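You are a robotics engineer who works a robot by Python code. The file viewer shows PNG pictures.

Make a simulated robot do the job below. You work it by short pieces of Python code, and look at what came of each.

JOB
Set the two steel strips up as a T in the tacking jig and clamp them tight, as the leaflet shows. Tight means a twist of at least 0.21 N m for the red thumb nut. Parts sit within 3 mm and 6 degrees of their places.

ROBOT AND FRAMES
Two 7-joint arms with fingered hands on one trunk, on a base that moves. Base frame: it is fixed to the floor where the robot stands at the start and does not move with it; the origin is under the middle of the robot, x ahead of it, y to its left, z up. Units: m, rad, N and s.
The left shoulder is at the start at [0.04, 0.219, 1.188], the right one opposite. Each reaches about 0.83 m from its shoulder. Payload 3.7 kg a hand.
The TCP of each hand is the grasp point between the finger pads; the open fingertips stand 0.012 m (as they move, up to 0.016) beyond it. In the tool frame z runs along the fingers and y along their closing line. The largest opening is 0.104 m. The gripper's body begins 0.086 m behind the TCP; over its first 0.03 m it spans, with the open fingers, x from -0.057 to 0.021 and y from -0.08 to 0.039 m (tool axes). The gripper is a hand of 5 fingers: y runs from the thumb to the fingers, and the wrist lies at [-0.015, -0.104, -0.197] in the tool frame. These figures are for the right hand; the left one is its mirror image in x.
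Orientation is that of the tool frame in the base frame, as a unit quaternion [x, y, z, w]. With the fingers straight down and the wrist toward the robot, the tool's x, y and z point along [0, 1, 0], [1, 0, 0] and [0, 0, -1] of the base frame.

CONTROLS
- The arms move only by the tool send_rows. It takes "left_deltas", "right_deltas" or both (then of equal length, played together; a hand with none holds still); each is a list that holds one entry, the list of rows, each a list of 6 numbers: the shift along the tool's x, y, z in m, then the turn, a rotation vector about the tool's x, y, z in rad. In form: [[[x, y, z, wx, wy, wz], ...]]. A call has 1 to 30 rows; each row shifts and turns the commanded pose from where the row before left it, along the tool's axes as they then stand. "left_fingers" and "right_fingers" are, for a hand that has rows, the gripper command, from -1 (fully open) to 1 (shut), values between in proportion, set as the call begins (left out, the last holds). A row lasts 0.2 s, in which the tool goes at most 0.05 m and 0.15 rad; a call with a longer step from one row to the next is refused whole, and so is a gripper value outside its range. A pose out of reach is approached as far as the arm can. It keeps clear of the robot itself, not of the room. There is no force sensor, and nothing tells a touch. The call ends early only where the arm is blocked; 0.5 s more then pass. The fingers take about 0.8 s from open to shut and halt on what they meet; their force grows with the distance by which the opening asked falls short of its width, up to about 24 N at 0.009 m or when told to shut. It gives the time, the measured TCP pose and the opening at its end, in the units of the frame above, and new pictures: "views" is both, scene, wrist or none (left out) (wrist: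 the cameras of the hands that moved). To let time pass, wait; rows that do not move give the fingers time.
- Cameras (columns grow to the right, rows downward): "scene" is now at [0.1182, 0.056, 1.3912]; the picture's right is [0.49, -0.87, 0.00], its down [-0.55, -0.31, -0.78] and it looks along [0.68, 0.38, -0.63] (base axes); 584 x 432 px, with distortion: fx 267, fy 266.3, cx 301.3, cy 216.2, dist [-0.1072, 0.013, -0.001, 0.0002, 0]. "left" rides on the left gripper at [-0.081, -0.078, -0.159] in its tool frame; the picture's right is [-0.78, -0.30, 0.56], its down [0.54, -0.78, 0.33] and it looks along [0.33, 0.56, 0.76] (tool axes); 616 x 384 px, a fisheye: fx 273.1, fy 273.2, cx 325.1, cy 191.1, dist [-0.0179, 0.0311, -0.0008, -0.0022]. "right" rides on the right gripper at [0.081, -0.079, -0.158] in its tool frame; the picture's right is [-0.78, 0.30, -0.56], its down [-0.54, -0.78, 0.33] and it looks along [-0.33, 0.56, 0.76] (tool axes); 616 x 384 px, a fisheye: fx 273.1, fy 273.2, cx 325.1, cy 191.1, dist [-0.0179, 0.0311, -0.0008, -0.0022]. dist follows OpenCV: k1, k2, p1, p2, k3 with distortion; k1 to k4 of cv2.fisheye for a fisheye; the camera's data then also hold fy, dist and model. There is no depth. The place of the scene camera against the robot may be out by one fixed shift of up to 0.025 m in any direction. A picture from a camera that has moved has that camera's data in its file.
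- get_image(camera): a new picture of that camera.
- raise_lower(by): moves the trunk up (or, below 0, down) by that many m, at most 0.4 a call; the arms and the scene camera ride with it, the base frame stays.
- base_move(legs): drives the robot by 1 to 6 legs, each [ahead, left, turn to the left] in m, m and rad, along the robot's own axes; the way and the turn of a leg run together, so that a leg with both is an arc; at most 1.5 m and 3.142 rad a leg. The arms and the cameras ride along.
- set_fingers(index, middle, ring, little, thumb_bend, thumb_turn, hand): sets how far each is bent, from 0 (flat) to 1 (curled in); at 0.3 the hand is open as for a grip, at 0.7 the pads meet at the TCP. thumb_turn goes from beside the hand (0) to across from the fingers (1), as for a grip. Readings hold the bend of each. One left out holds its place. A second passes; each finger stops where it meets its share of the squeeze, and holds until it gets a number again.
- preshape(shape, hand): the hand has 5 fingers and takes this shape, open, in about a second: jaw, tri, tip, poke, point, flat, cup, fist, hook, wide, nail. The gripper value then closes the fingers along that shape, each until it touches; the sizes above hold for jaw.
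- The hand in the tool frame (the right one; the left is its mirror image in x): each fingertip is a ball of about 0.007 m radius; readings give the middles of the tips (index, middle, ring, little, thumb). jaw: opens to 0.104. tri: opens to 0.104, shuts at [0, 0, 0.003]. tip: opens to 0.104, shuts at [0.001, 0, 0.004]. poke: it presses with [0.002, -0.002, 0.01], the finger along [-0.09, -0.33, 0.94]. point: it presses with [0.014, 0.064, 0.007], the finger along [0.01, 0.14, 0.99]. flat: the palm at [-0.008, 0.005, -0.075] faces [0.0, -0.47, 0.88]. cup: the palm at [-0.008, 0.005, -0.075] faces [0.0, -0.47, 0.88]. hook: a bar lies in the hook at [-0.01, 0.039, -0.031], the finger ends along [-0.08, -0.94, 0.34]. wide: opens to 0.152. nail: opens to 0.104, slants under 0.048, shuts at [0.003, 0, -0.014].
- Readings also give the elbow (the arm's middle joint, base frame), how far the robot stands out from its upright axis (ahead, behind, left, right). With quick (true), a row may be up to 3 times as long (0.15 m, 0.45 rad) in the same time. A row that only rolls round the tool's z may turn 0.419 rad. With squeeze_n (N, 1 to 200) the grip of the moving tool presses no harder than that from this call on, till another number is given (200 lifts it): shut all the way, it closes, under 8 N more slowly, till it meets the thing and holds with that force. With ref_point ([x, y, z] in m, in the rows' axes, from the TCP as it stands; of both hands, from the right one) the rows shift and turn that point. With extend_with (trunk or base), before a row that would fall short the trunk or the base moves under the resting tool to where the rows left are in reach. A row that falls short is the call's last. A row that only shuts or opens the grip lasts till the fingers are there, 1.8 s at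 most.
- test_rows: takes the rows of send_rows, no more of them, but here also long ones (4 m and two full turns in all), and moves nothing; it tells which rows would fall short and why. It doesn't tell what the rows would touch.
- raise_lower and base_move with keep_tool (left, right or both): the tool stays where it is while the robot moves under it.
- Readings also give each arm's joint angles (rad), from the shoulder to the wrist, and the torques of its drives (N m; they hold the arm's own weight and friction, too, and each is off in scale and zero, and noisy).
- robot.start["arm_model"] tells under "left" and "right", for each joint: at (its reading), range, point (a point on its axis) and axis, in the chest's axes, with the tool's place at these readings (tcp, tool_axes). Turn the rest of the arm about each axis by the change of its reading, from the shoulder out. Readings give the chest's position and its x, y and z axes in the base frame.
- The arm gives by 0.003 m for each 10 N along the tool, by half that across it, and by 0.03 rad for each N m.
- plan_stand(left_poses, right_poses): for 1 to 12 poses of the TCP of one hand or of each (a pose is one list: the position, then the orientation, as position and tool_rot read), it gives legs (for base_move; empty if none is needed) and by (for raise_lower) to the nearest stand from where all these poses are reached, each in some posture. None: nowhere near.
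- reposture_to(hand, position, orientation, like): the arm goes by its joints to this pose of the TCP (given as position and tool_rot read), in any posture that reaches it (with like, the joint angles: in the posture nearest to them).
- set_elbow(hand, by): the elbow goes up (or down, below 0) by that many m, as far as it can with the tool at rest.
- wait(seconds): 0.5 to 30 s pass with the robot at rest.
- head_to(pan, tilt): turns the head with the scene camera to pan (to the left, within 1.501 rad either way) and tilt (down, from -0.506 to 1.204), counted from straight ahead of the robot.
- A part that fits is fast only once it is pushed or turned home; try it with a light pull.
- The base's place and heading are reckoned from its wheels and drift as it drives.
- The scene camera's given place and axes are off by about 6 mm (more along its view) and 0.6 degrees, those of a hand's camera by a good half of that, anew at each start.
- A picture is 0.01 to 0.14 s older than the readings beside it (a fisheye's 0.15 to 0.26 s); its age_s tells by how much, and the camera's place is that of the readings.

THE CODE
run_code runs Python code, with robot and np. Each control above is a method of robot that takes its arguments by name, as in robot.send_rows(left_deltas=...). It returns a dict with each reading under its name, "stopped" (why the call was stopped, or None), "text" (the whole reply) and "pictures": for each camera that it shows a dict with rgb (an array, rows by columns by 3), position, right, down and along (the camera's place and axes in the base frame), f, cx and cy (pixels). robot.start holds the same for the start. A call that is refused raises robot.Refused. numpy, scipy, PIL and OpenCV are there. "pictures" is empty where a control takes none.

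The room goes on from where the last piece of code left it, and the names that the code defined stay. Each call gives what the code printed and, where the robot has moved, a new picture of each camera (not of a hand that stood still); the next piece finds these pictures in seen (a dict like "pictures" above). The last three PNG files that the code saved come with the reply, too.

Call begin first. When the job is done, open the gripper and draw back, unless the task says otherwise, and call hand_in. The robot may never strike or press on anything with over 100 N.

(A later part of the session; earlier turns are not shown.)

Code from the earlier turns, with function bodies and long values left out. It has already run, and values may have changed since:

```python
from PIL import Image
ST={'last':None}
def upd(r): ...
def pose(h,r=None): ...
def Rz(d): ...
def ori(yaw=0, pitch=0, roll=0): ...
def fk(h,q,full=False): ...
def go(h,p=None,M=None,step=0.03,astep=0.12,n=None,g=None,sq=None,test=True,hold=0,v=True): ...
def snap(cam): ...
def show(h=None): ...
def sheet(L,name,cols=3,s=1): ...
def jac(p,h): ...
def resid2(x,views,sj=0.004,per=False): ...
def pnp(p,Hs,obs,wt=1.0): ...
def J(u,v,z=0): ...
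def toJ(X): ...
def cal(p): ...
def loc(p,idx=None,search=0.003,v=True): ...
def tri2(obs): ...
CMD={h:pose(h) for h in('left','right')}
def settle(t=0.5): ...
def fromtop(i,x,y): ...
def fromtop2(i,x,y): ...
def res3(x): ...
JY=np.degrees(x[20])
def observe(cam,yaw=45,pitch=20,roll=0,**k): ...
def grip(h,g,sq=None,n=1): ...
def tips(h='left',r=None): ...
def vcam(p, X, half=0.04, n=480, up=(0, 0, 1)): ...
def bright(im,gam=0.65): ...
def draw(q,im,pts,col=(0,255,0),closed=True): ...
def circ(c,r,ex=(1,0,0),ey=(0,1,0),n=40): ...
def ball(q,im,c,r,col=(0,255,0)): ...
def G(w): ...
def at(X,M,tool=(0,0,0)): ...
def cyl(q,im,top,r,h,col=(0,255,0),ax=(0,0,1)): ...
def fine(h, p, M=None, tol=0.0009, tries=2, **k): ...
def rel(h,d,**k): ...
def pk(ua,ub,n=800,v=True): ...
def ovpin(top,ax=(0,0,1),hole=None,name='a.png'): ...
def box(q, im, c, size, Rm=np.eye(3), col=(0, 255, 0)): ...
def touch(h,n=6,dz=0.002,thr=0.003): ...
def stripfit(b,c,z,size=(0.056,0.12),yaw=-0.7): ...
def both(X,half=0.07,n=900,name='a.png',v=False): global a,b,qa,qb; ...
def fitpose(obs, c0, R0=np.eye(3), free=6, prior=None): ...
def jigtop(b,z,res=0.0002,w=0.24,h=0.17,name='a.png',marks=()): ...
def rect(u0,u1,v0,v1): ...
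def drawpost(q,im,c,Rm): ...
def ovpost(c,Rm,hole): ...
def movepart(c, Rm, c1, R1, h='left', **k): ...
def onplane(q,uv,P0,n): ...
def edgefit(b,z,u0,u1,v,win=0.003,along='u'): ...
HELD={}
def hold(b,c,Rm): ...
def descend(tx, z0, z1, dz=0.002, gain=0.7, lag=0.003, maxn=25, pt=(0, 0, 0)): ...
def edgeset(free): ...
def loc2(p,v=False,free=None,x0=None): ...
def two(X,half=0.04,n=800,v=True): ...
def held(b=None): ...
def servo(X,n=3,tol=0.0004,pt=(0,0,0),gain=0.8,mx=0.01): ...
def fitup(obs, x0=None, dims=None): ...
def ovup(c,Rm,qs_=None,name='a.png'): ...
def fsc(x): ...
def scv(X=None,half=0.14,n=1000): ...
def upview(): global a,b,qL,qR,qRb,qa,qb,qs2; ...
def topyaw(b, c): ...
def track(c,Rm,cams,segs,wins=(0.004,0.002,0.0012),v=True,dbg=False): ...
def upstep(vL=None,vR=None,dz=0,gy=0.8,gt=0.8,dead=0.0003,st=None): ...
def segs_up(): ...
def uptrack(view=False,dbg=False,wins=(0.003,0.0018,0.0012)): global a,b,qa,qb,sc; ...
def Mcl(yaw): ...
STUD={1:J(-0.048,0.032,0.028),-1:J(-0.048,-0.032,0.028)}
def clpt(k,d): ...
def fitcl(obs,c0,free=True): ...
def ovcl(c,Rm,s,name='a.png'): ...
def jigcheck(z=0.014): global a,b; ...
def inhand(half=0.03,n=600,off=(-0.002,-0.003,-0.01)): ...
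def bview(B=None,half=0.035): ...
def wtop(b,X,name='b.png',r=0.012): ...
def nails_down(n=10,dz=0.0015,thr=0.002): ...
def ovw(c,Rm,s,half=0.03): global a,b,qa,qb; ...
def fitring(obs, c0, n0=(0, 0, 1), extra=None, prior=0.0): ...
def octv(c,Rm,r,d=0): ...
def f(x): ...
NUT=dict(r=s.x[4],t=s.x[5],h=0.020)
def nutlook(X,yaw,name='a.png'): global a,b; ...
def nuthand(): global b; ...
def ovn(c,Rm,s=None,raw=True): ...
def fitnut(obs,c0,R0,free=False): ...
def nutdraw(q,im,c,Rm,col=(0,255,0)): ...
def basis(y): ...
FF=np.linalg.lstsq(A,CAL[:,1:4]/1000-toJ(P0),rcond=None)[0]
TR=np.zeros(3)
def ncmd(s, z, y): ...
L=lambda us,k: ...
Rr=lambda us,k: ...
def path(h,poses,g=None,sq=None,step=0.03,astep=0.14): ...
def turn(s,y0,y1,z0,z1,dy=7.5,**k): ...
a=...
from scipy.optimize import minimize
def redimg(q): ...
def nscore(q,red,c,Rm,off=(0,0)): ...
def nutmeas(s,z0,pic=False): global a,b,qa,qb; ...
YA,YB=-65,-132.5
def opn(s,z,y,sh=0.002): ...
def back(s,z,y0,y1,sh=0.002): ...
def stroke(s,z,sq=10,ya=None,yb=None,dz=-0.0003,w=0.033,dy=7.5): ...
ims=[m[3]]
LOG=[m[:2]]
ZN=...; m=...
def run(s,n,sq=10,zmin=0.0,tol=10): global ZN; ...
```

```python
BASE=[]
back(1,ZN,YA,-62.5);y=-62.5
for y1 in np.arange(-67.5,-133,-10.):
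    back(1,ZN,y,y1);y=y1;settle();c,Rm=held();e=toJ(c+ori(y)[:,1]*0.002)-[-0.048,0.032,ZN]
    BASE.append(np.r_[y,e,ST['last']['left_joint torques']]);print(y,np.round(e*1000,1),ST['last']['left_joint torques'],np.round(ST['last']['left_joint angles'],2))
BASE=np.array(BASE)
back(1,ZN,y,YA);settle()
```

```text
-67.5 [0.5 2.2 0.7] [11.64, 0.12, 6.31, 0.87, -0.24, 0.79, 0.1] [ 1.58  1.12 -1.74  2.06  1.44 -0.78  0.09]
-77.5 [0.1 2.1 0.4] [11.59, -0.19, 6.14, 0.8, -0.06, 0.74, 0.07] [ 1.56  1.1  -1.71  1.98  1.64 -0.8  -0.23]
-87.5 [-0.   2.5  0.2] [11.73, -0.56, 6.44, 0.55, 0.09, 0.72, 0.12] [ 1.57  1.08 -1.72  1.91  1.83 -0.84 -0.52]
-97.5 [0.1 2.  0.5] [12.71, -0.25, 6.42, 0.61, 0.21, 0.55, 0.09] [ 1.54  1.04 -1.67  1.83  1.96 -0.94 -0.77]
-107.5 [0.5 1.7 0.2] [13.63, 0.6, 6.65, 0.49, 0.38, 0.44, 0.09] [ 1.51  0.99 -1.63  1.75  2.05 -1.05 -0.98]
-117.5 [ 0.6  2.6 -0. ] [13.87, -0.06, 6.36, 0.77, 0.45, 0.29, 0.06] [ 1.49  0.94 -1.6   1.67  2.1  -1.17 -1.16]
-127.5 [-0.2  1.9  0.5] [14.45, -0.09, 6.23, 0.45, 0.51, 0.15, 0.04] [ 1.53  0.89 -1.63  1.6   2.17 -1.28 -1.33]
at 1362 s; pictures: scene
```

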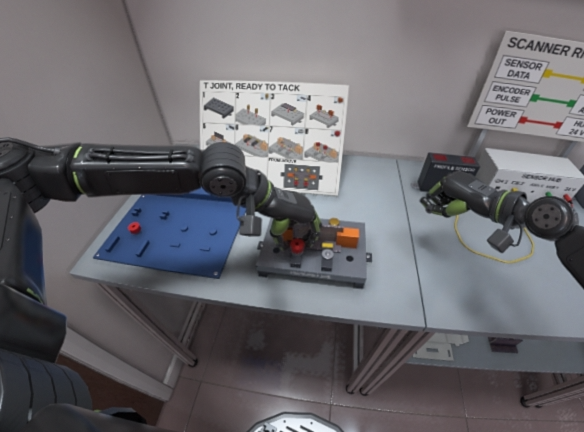

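```python
TR[:2]-=BASE[:,1:3].mean(0);print(TR)
def wrench(dt,s,z):
    q=np.array(ST['last']['left_joint angles']);pf,Mf,pts,axs=fk('left',q,True);p,M=pose('left')
    Rw=M@Mf.T;X=J(-0.048,s*0.032,z-0.0065);P=(pts-pf)@Rw.T+p;A=axs@Rw.T
    Jm=np.c_[np.cross(A,X-P),A]
    sg=np.array([0.6,0.6,0.4,0.35,0.1,0.1,0.03])+0.06*np.abs(dt);pr=np.array([30,30,30,0.12,0.12,2.])
    H=Jm.T@(Jm/sg[:,None]**2)+np.diag(1/pr**2);w=np.linalg.solve(H,Jm.T@(dt/sg**2));return w,np.sqrt(np.linalg.inv(H)[5,5]),Jm
def basetq(y): return np.array([np.polyval(np.polyfit(BASE[:,0],BASE[:,4+i],2 if i<6 else 1),y) for i in range(7)])
def yawonly(s,z):
    b=loc2(snap('left'));qb=vcam(b,J(-0.048,s*0.032,0.036),0.03,450);rb=redimg(qb);C=J(-0.048,s*0.032,z)
    best=max((minimize(lambda x:-nscore(qb,rb,C,Rz(x[0]),x[1:]),[y,0,0],method='Nelder-Mead',options=dict(initial_simplex=np.array([[y,0,0],[y+5,0,0],[y,4,0],[y,0,4]]),xatol=.2,fatol=1e-4)) for y in(0,15,30)),key=lambda r:-r.fun)
    im=bright(qb['rgb']);nutdraw(qb,im,C,Rz(best.x[0]));return best.x[0]%45,im
def tighten(s,ya,yb,sq,dy=5,lim=0.4):
    back(s,ZN,YA,ya);go('left',ncmd(s,ZN,ya),ori(ya),v=False,test=False);grip('left',1,sq=sq);settle()
    y=ya;n0,im=yawonly(s,ZN);ims=[im];print('start',round(n0,1),ST['last']['left_grip_width']);tot=0
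    while y>yb+1e-6:
        turn(s,y,y-dy,ZN,ZN,dy=2.5);y-=dy;settle()
        w,sd,Jm=wrench(np.array(ST['last']['left_joint torques'])-basetq(y),s,ZN);n1,im=yawonly(s,ZN);ims.append(im);d=(n0-n1+15)%45-15;tot+=d;n0=n1
        print('hand %.1f nut %.1f  F'%(ya-y,tot),np.round(w[:3],1),'Mz %.2f +-%.2f'%(-w[5],sd),'j7',ST['last']['left_joint torques'][6],'w',ST['last']['left_grip_width'])
        if -w[5]>lim: break
    sheet(ims[::2][-6:],'a.png',6,0.7)
    return y
def letgo(s,y,w=0.033):
    grip('left',G(w));go('left',opn(s,ZN,y),ori(y),v=False,test=False);back(s,ZN,y,YA);settle();return nutmeas(s,ZN)
y=tighten(1,-67.5,-127.5,10)
print(np.round(wrench(np.zeros(7),1,ZN)[2],3))
m=letgo(1,y);print(m[:2])
```

```text
[-0.0007 -0.0023  0.    ]
start 32.3 0.0245
hand 5.0 nut 3.0  F [0.7 0.4 2.6] Mz 0.18 +-0.09 j7 -0.03 w 0.0224
hand 10.0 nut 3.5  F [1.2 0.1 2.4] Mz 0.13 +-0.08 j7 -0.02 w 0.0219
hand 15.0 nut 0.7  F [-2.8  1.2  2.7] Mz 0.10 +-0.08 j7 0.13 w 0.0197
hand 20.0 nut -0.0  F [-3.9 -0.2 -0.3] Mz 0.14 +-0.08 j7 0.14 w 0.018
hand 25.0 nut 1.1  F [-4.1 -0.  -1.5] Mz 0.19 +-0.08 j7 0.08 w 0.0184
hand 30.0 nut 3.4  F [-3.5  1.1  0.3] Mz 0.18 +-0.08 j7 0.06 w 0.019
hand 35.0 nut 2.6  F [-3.9  2.2  1.3] Mz 0.22 +-0.08 j7 0.06 w 0.0188
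hand 40.0 nut 6.5  F [-3.7  1.2 -0.9] Mz 0.27 +-0.08 j7 0.0 w 0.0189
hand 45.0 nut 10.7  F [-4.   1.6  0.4] Mz 0.25 +-0.08 j7 0.04 w 0.0189
hand 50.0 nut 14.7  F [-2.8  1.6  0.3] Mz 0.31 +-0.08 j7 -0.05 w 0.0189
hand 55.0 nut 18.6  F [-2.7  2.1  0.1] Mz 0.28 +-0.08 j7 -0.02 w 0.0188
hand 60.0 nut 20.9  F [-2.5  2.4  0.3] Mz 0.29 +-0.08 j7 -0.04 w 0.019
[[ 0.228 -0.07   0.397 -0.294 -0.956 -0.   ]
 [ 0.157  0.375 -0.001  0.03  -0.009  1.   ]
 [ 0.134 -0.192  0.331 -0.835 -0.549  0.02 ]
 [-0.327 -0.108  0.016 -0.071  0.072 -0.995]
 [-0.164 -0.11   0.102 -0.513  0.853  0.099]
 [ 0.136 -0.178  0.013 -0.666 -0.467  0.582]
 [-0.039  0.012  0.01   0.358  0.484  0.799]]
(np.float64(0.041175000000000093), np.float64(10.71682015079739))
at 1385 s; pictures: scene, a.png
```

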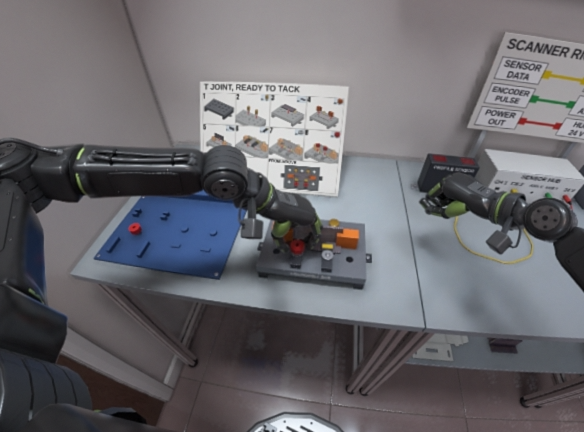

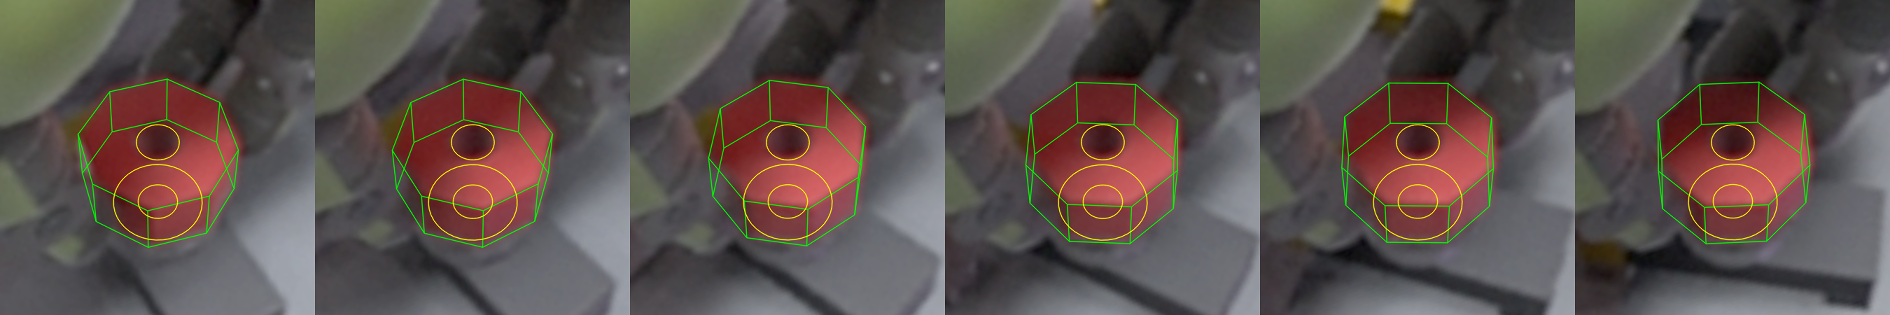

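```python
rel('left',[0,0,0.05],step=0.01,v=False)
go('left',J(0.02,0.10,0.09),ori(JY));settle()
jigcheck()
```

```text
l p [ 0.7245 -0.0957  0.9939] err [ 3.8  2.9 -3.4] [0.1 0.3 0.2] w 0.0344 q [ 1.79  1.06 -1.82  2.07  1.   -1.32  1.4 ] elb [0.52 0.19 1.22]
left inliers 131 of 206 [-0.  -0.3  0.3 -0.5 -2.5 -0.4]
right inliers 75 of 117 [ 5.3  1.5  0.3 -4.6  5.1  0.5]
at 1390 s; pictures: scene, left, b.png, a.png
```

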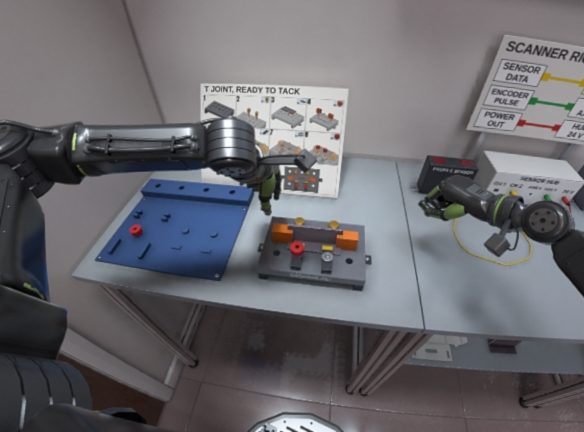

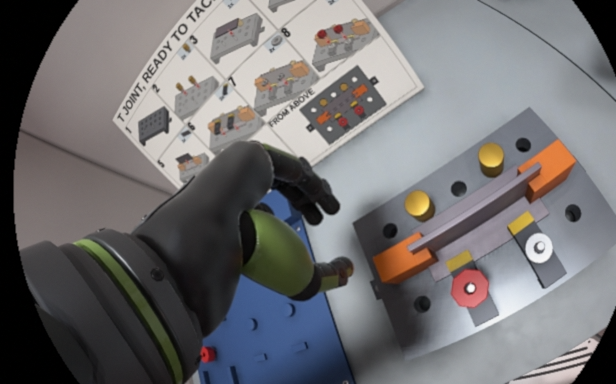

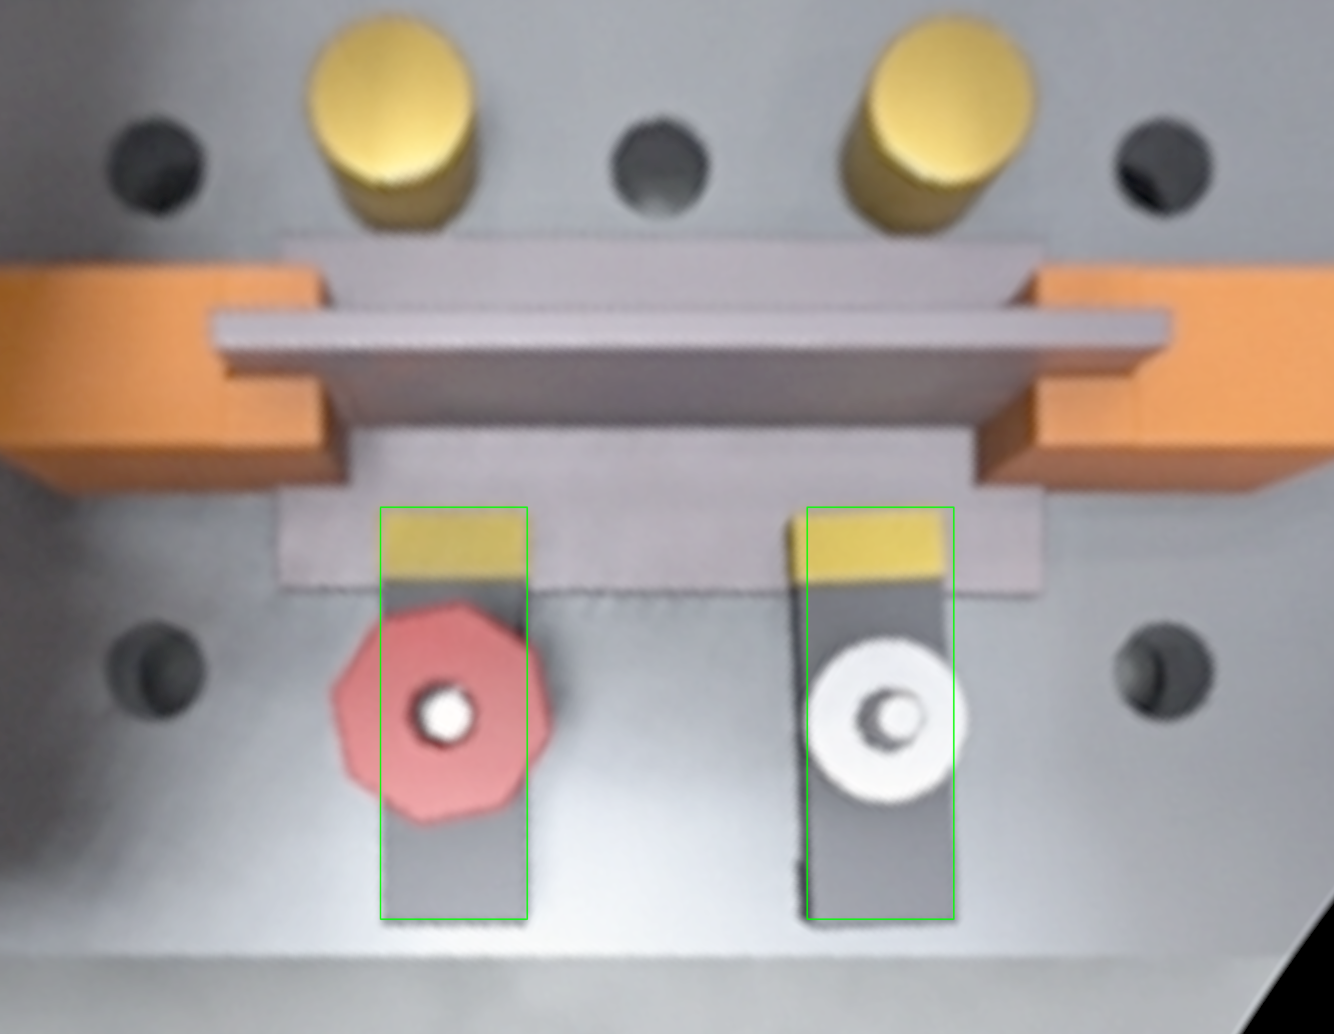

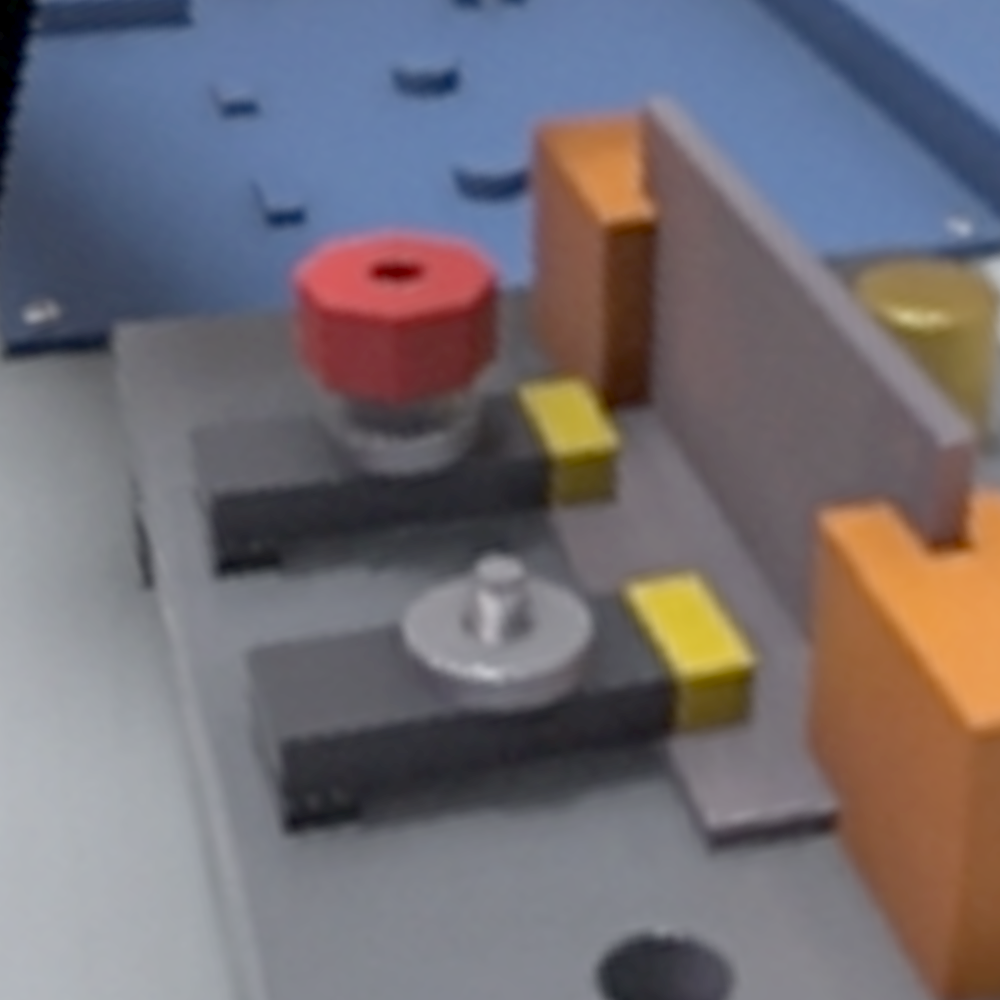

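```python
upd(robot.set_elbow(hand='left',by=-0.05));show('left')
go('left',[0.70,0.10,0.99],ori(0),g=G(0.046))
go('left',[0.697,0.268,0.95],ori(0));settle()
v1=cal(snap('left'))
N2=np.array([0.697,0.268,0.8912])
go('left',[0.697,0.268,0.92],ori(0));settle()
v2=cal(snap('left'))
sheet([wtop(v1,N2,None,0.014),wtop(v2,N2,None,0.014)],'b.png',2)
def traynut(v,X):
    q=vcam(v,X-[0,0,0.005],0.03,450);rb=redimg(q)
    best=max((minimize(lambda x:-nscore(q,rb,X+np.r_[x[1:]/1000,0],Rz(x[0])),[y,0,0],method='Nelder-Mead',options=dict(initial_simplex=np.array([[y,0,0],[y+5,0,0],[y,1,0],[y,0,1]]),xatol=.05,fatol=1e-4)) for y in(0,15,30)),key=lambda r:-r.fun)
    return X+np.r_[best.x[1:]/1000,0],(best.x[0]+22.5)%45-22.5
print(traynut(v1,N2),traynut(v2,N2))
```

```text
l p [ 0.7242 -0.0957  0.9941] err [ 3.5  2.9 -3.2] [0.2 0.3 0.2] w 0.0344 q [ 1.49  1.07 -1.46  2.07  0.94 -1.45  1.31] elb [0.52 0.2  1.18]
l p [0.7046 0.1028 0.9857] err [ 4.6  2.8 -4.3] [-0.   0.4  0.1] w 0.0462 q [ 1.39  1.66 -1.41  2.08  1.11 -1.09  0.85] elb [0.36 0.29 1.19]
l p [0.7002 0.2704 0.948 ] err [ 3.2  2.4 -2. ] [-0.1  0.1  0.3] w 0.0462 q [ 1.31  1.85 -1.51  1.7   1.49 -0.73  0.22] elb [0.31 0.31 1.21]
l p [0.7004 0.2702 0.915 ] err [ 3.4  2.2 -5. ] [-0.2  0.3  0.3] w 0.0467 q [ 1.27  1.83 -1.58  1.69  1.46 -0.63  0.25] elb [0.31 0.3  1.2 ]
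(array([0.6971, 0.2674, 0.8912]), np.float64(6.177169864895834)) (array([0.6983, 0.2677, 0.8912]), np.float64(4.5090893062612984))
at 1397 s; pictures: scene, left, b.png
```

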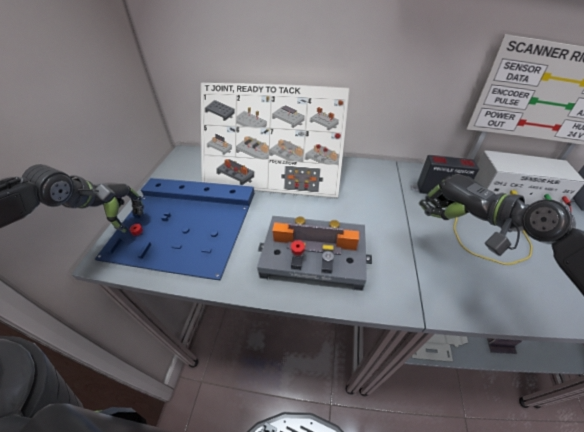

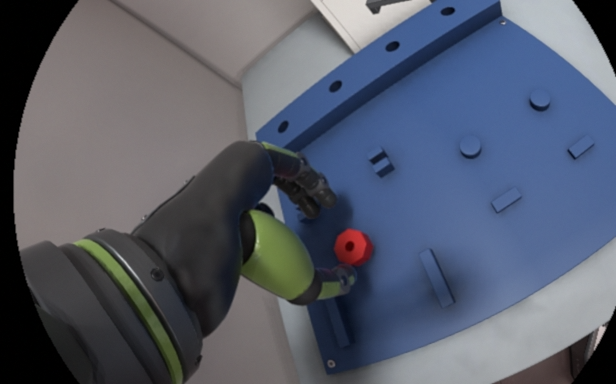

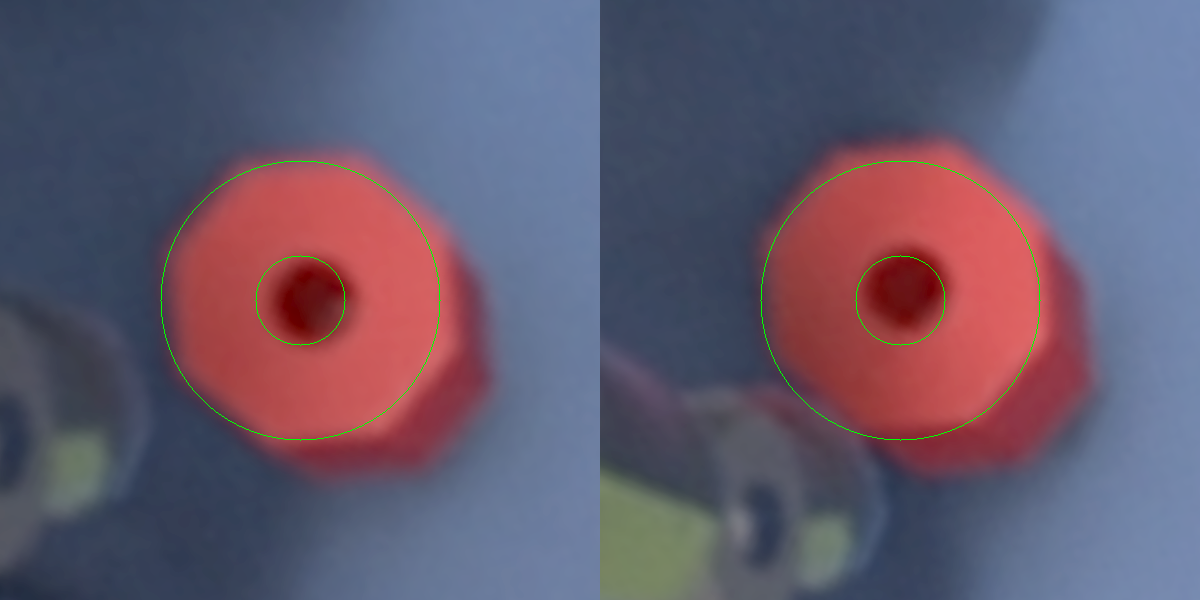

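```python
N2=np.array([0.698,0.2675,0.8912]);M=ori(8)
fine('left',[N2[0],N2[1],0.905],M,step=0.008)
for zoff in(0.016,0.0,0.0):
    b=cal(snap('left'));X,ny=traynut(b,N2);c,_=held(b);e=X+[0,0,zoff-0.0005]-c;print(np.round(e*1000,1),ny)
    rel('left',e,step=0.005,v=False);settle()
b=cal(snap('left'));X,ny=traynut(b,N2);c,_=held(b);print(np.round((X-c)*1000,1));show('left')
i1=nutlook(X,ny)
grip('left',1,sq=7);settle();grip('left',1,sq=12,n=2);settle()
b=cal(snap('left'));X,ny=traynut(b,N2);print(X,ny,np.round((X-held(b)[0])*1000,1),ST['last']['left_grip_width'])
H1=dict(HELD);hold(b,X,Rz(ny))
i2=nutlook(X,ny);sheet([i1,i2],'a.png',2)
```

```text
l at [0.6969 0.2676 0.9042] err [-1.1  0.1 -0.8] bias [-2.2 -2.4  3.1] w 0.0467
[-0.1  2.4 -2.3] 5.886107142495192
[ -1.    1.8 -14.7] 4.544442632565158
[ 1.   1.  -1.9] 5.0431019782400455
[-0.4 -0.9  0.5]
l p [0.6979 0.2727 0.8861] err [ 2.2  2.3 -3.1] [-0.1  0.3  0.3] w 0.0467 q [ 1.22  1.8  -1.63  1.7   1.24 -0.57  0.58] elb [0.33 0.3  1.2 ]
[0.7005 0.2674 0.8912] -0.9316682365596591 [ 1.8 -1.1  0.4] 0.0195
at 1407 s; pictures: scene, left, a.png
```

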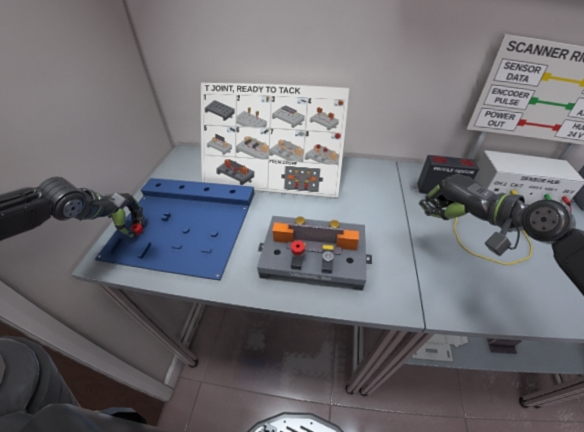

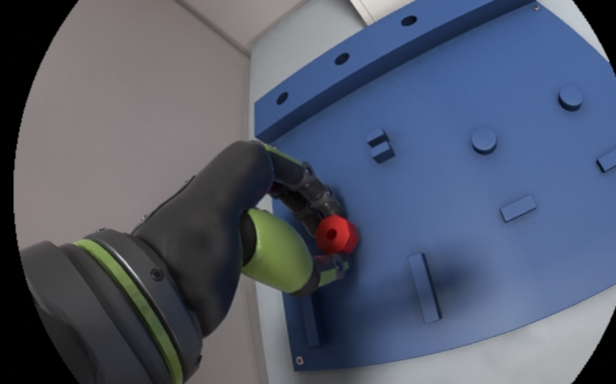

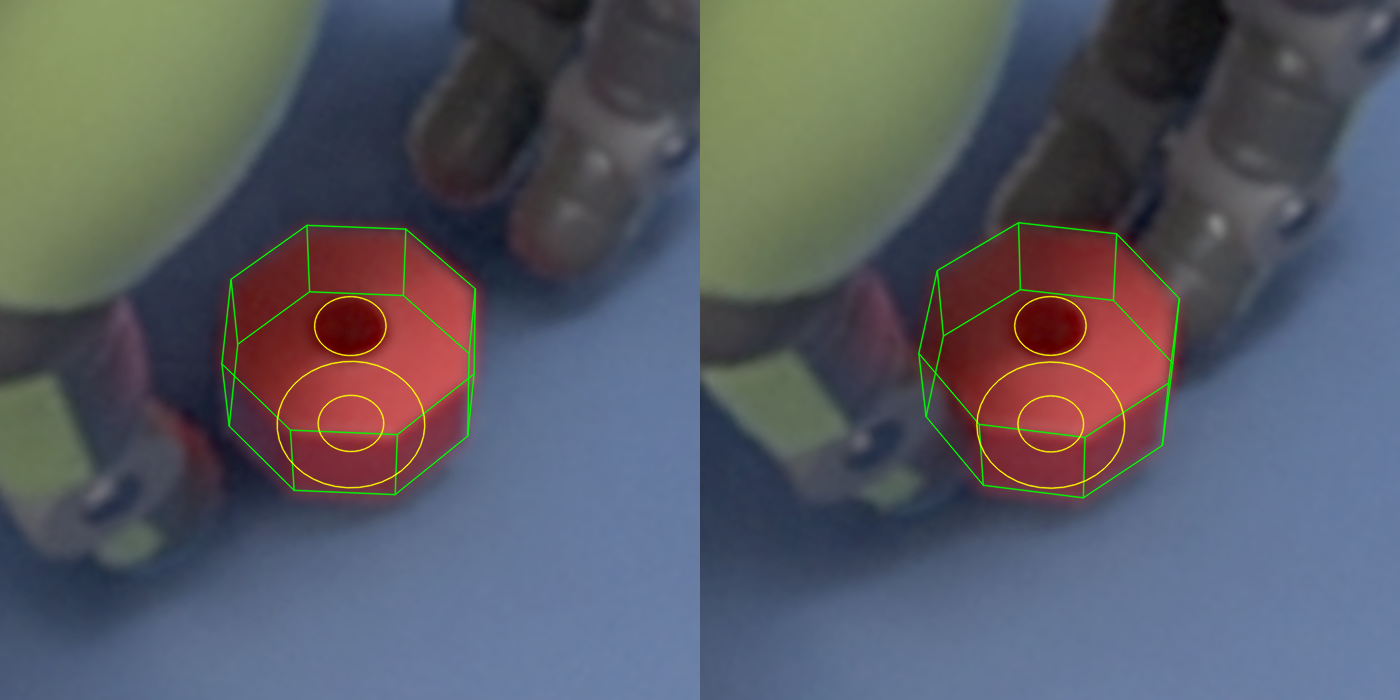

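```python
rel('left',[0,0,0.04],step=0.007,v=False)
go('left',[0.68,0.15,1.01],ori(0),step=0.02,v=False)
go('left',J(-0.054,-0.032,0.10),ori(-10),step=0.025,v=False)
go('left',J(-0.054,-0.032,0.076),ori(-10),step=0.01);settle()
c,Rm=held()
a,b,qa,qb=two(c-[0,0,0.005],0.035)
ovn(c,Rm);print(toJ(c),Rm[:,2])
```

```text
l p [ 0.6524 -0.2275  0.9799] err [ 7.   2.5 -3.4] [0.  0.2 0.6] w 0.0194 q [ 1.41  0.7  -1.44  2.15  0.84 -1.64  1.51] elb [0.58 0.1  1.15]
right inliers 71 of 118 [ 5.4  1.6 -0.  -3.3  3.6 -0.8]
left inliers 77 of 120 [-0.5 -0.3 -0.6  0.1 -1.5 -1.4]
[-0.0461 -0.0344  0.0773] [-0.0028 -0.0078  1.    ]
at 1416 s; pictures: scene, left, a.png, b.png
```

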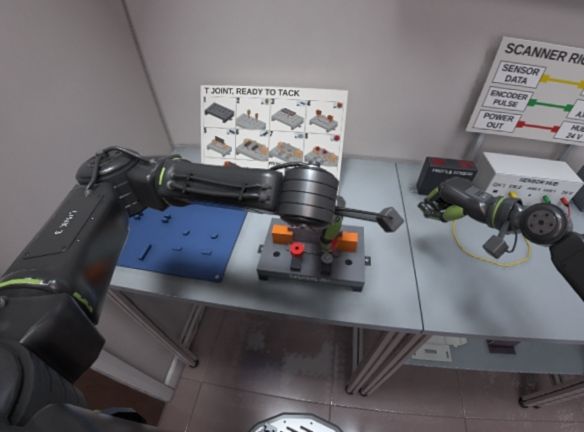

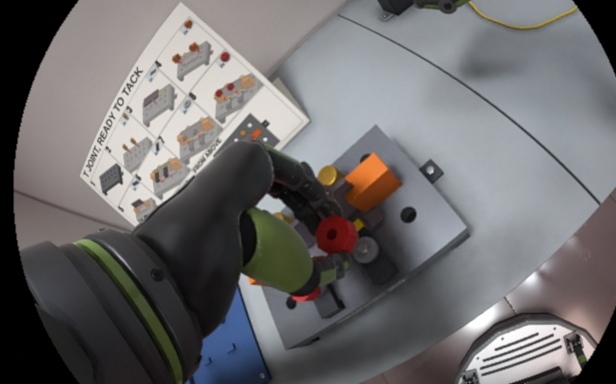

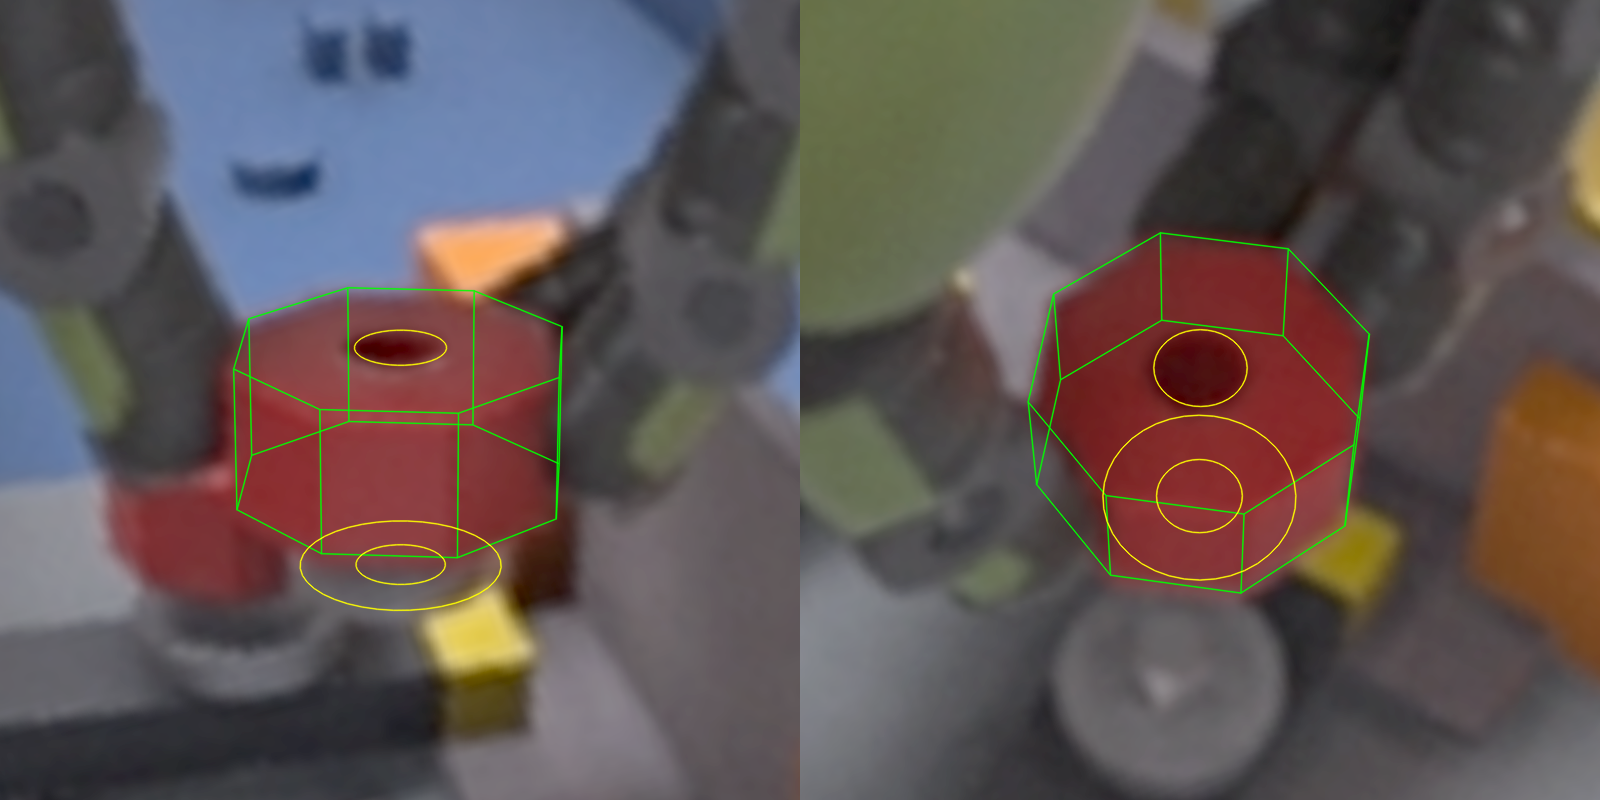

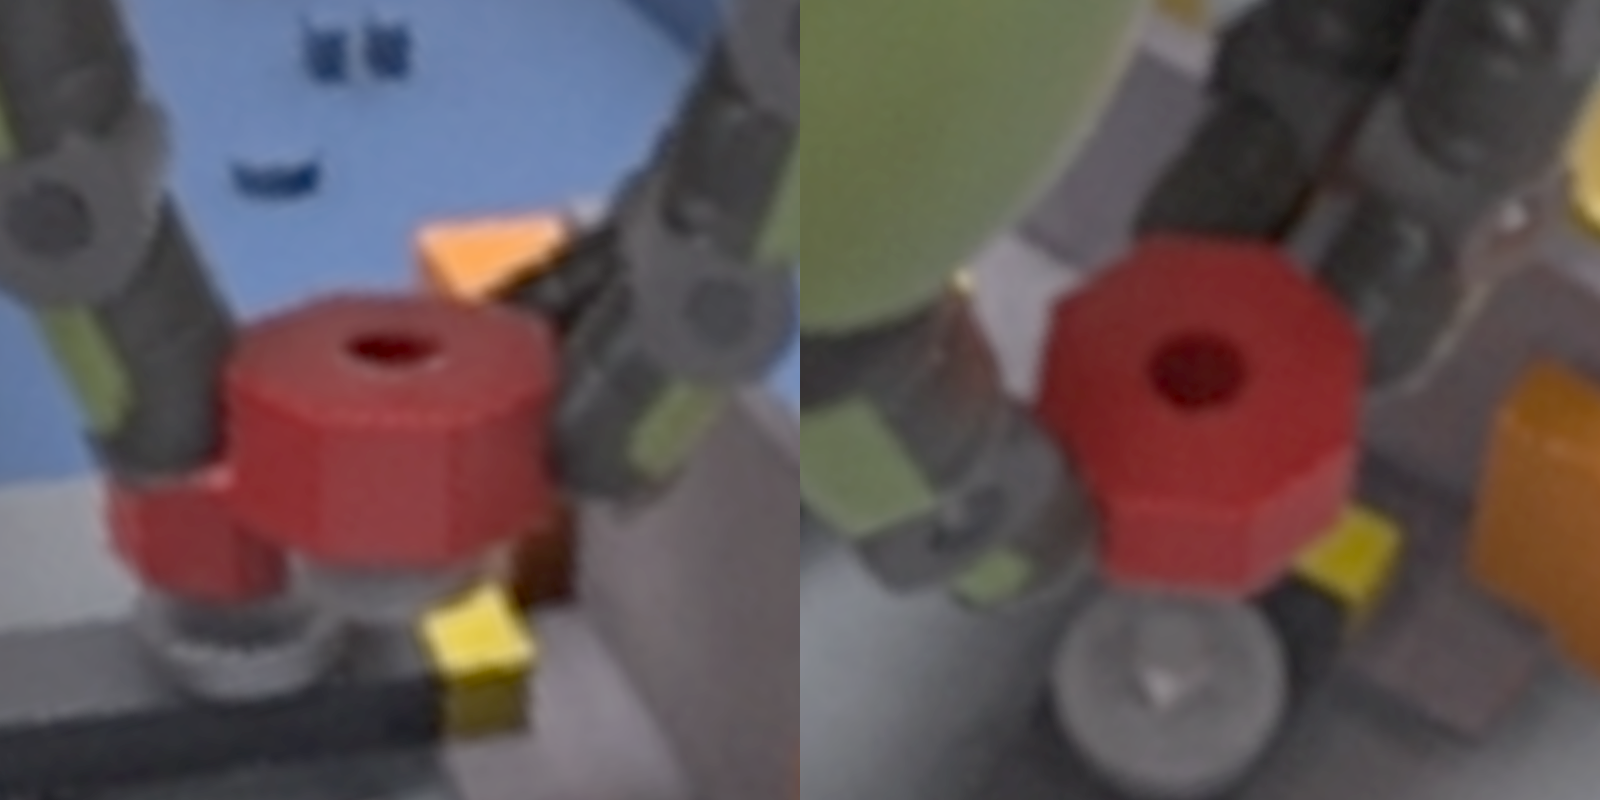

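```python
obs=Rr([(393,347)],'H')+Rr([(320,412),(447,418),(230,372),(550,383)],'T')+Rr([(320,558),(445,563),(236,515)],'B')+L([(1198,368)],'H')+L([(1247,513),(1108,498),(1352,443),(1365,335),(1282,250),(1152,235),(1055,298)],'T')+L([(1243,595),(1110,580),(1345,525)],'B')
c1,R1,_,_=fitnut(obs,c,Rm);hold(b,c1,R1);NUT['h']=0.0217
go('left',CMD['left'][0],ori(5),v=False);settle()
P0=CMD['left'][0].copy();CAL=[]
for y in [0,-20,-40,-60,-80,-100,-120,-140]:
    if not go('left',P0,ori(y),astep=0.1,v=False): break
    settle();c,Rm=held();p,M=pose('left')
    CAL.append(np.r_[y,toJ(c)*1000]);print(y,np.round(toJ(c)*1000,1),np.round(Rm[:2,2],3),np.round(ST['last']['left_joint angles'],2),ST['last']['left_joint torques'])
CAL=np.array(CAL);FF1,TR1=FF.copy(),TR.copy()
A=np.array([basis(y) for y in CAL[:,0]]);FF=np.linalg.lstsq(A,CAL[:,1:4]/1000-toJ(P0),rcond=None)[0];TR=np.zeros(3)
print(np.round(FF*1000,2),np.round((A@FF+toJ(P0))*1000-CAL[:,1:4],1))
go('left',ncmd(-1,0.078,0),ori(0),astep=0.14,v=False)
go('left',ncmd(-1,0.060,0),ori(0),step=0.006,v=False);settle()
servo((-0.048,-0.032,0.054),n=4,mx=0.006)
c,Rm=held()
a,b,qa,qb=two(STUD[-1]+[0,0,0.012],0.04)
ovn(c,Rm,-1);print(Rm[:,2],np.round((CMD['left'][0]-ncmd(-1,0.054,0))*1000,1))
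```

```text
J [-46.3 -34.4  77. ] n [ 0.003 -0.012  1.   ] 0.015045719351964103 0.013307845151299739 [ 4.  3. -0.  1. 12. -2.  1.  0.  7. -3.  1. -1. 12. -3. -2. -2. -0.  3. -2.  3. -1.  2.  1.  2.  0. -0.  0.  1.  2.  1. -6.  1. -2.  0. -0. -1. -2.
  1.]
0 [-45.6 -34.4  78. ] [-0.    -0.012] [ 1.4   0.64 -1.42  2.13  0.82 -1.78  1.67] [13.9, -0.13, 5.75, 1.07, -0.96, -0.1, 0.02]
-20 [-46.8 -34.7  77.4] [-0.001 -0.006] [ 1.4   0.77 -1.43  2.17  0.86 -1.5   1.34] [13.49, -0.09, 5.8, 1.23, -0.96, 0.18, 0.07]
-40 [-48.6 -34.3  77.2] [-0.001 -0.005] [ 1.39  0.86 -1.4   2.14  0.98 -1.25  0.94] [13.13, 0.47, 6.09, 0.73, -0.75, 0.46, 0.05]
-60 [-49.4 -32.8  76.9] [-0.009 -0.001] [ 1.42  0.92 -1.42  2.06  1.23 -1.04  0.45] [12.89, 0.46, 6.42, 0.99, -0.5, 0.72, 0.09]
-80 [-49.3 -32.1  76.5] [-0.006  0.   ] [ 1.4   0.91 -1.39  1.93  1.55 -1.   -0.09] [13.67, 0.9, 6.68, 1.11, -0.14, 0.8, 0.09]
-100 [-49.7 -30.7  76.4] [-0.005  0.004] [ 1.39  0.84 -1.36  1.77  1.82 -1.12 -0.6 ] [14.51, 1.0, 6.57, 1.19, 0.21, 0.67, 0.08]
-120 [-49.9 -29.2  76.2] [-0.006  0.008] [ 1.37  0.75 -1.31  1.61  1.96 -1.32 -0.99] [15.62, 0.63, 6.55, 1.27, 0.48, 0.44, 0.06]
-140 [-48.5 -27.9  76.4] [-0.006  0.006] [ 1.4   0.63 -1.33  1.44  2.04 -1.54 -1.33] [16.36, 0.51, 6.22, 1.0, 0.56, 0.2, 0.1]
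[[ 8.05  1.52  1.4 ]
 [ 0.28 -4.04  0.54]
 [ 3.89  0.81  0.98]] [[-0.  -0.1 -0.1]
 [-0.2  0.2  0.1]
 [ 0.3  0.2 -0. ]
 [ 0.2 -0.4 -0.1]
 [-0.5  0.1  0. ]
 [-0.2  0.1 -0. ]
 [ 0.4 -0.   0.1]
 [-0.1 -0.  -0.1]]
servo [-47.8 -32.2  54.1]
right inliers 80 of 130 [ 5.7  1.5 -0.  -3.2  3.2 -1.3]
left inliers 64 of 112 [-0.5 -0.7 -0.4  0.5 -0.6 -2.2]
[ 0.0036 -0.0127  0.9999] [ 0.5 -0.   1.5]
at 1439 s; pictures: scene, left, a.png, b.png
```

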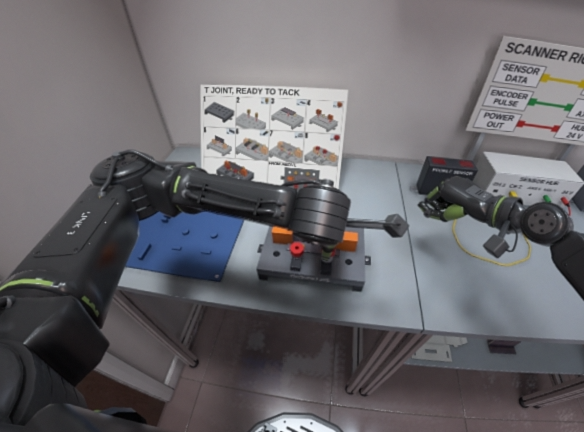

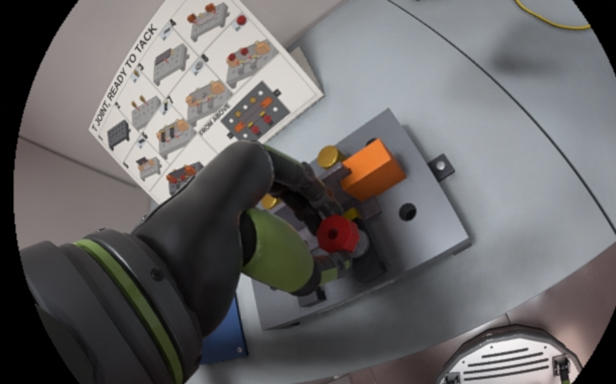

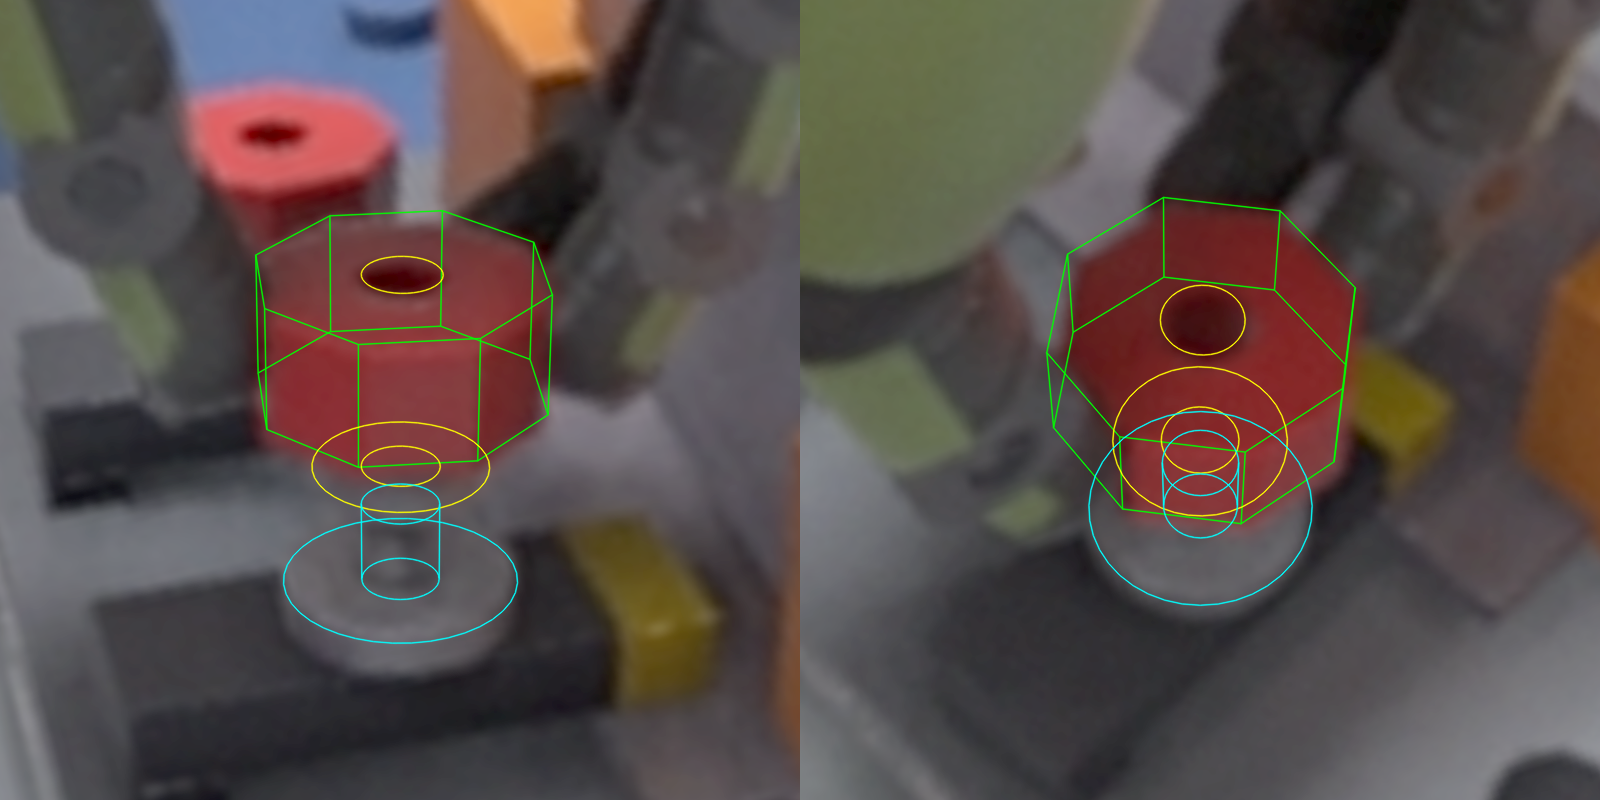

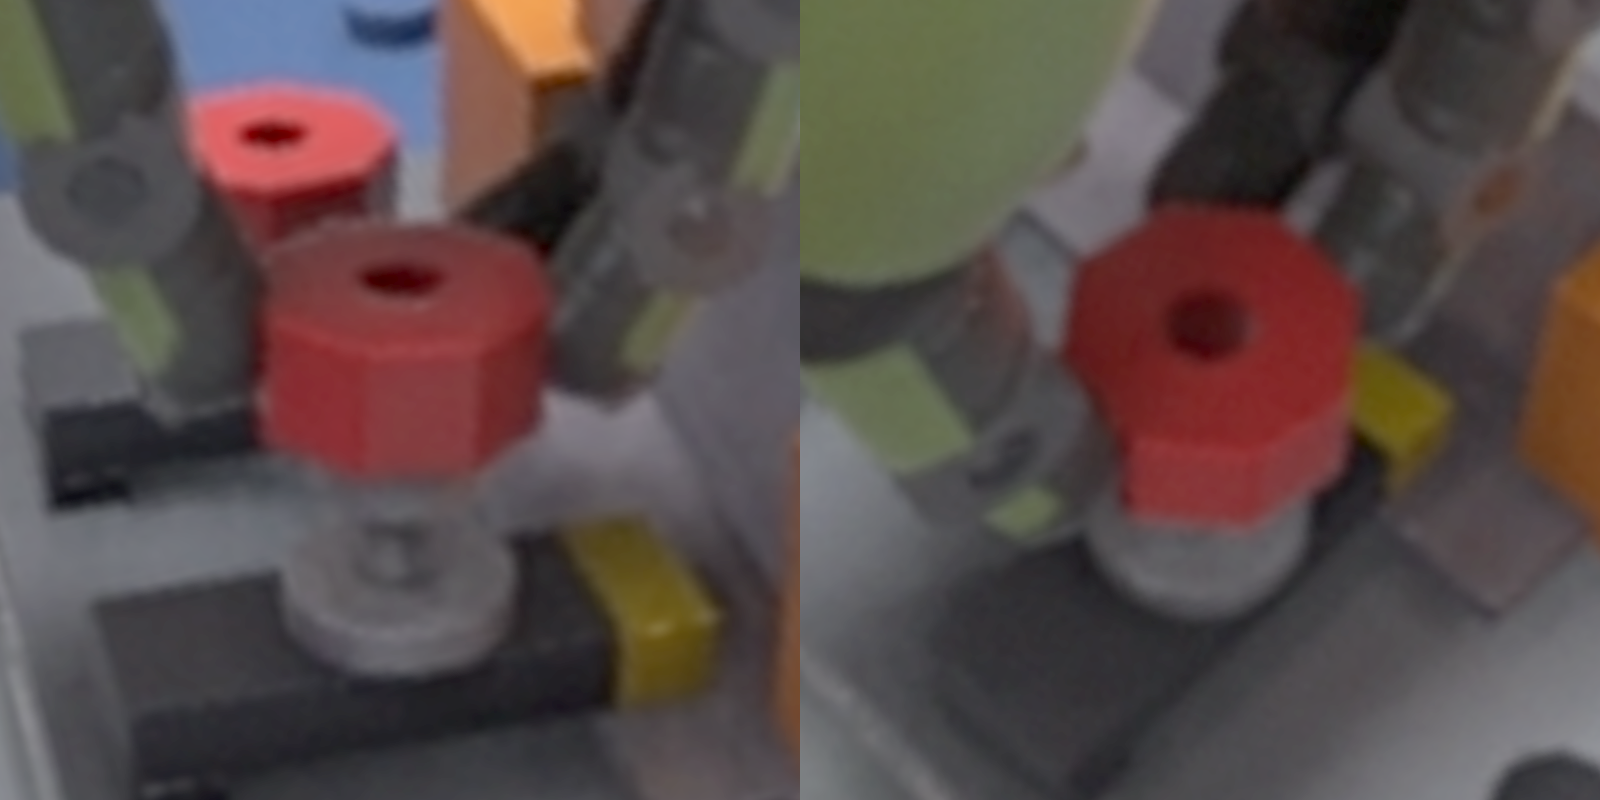

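```python
obs=Rr([(402,278)],'H')+Rr([(365,355),(478,346),(268,320),(550,300)],'T')+Rr([(363,475),(475,467),(268,437),(543,420)],'B')+L([(1206,324)],'H')+L([(1252,452),(1130,440),(1352,390),(1360,292),(1283,212),(1160,205),(1078,262)],'T')+L([(1252,528),(1132,515),(1342,465)],'B')
c1,R1,_,_=fitnut(obs,c,Rm);hold(b,c1,R1)
ok=descend((-0.048,-0.032),0.029,0.020,dz=0.001,lag=0.0018,pt=(0,0,-0.0217))
c,Rm=held()
a,b,qa,qb=two(STUD[-1]+[0,0,0.008],0.04)
ovn(c,Rm,-1);print(ok,ST['last']['left_joint torques'],ST['last']['left_grip_width'])
```

```text
J [-47.8 -32.8  53.7] n [ 0.009 -0.016  1.   ] 0.015045719351964103 0.013307845151299739 [ 2.  3. -1. -4.  8. -1. -0. -4.  5.  0. -0. -1.  7. -0.  1. -0.  7. -0.  2.  2.  2.  5. -2.  4. -2.  1. -1. -1. -2.  3.  4. -1. -8.  0. -3.  1. -2.
  1. -3. -0.]
[-48.  -32.5  32. ] lag 0.0 yaw -5.5
[-48.3 -32.1  30.9] lag -0.1 yaw -5.6
[-48.2 -32.6  29.7] lag -0.3 yaw -5.6
[-48.3 -32.2  28.5] lag -0.5 yaw -5.5
[-47.6 -31.5  28.5] lag 0.6 yaw -5.5
[-47.6 -32.   27. ] lag 0.1 yaw -5.5
[-48.2 -31.7  26.2] lag 0.3 yaw -5.6
[-48.  -31.8  25. ] lag 0.1 yaw -5.5
[-48.  -31.7  24.8] lag 0.9 yaw -5.6
[-47.9 -31.9  24.6] lag 1.6 yaw -5.5
[-47.8 -31.9  24.6] lag 2.6 yaw -5.5
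held up
right inliers 84 of 132 [ 5.6  1.7  0.  -2.9  3.3 -0.5]
left inliers 65 of 112 [ 0.8 -1.3 -0.1 -0.  -0.9 -1.2]
False [11.83, -0.19, 4.3, 1.4, -0.37, 0.12, 0.01] 0.0185
at 1449 s; pictures: scene, left, a.png, b.png
```

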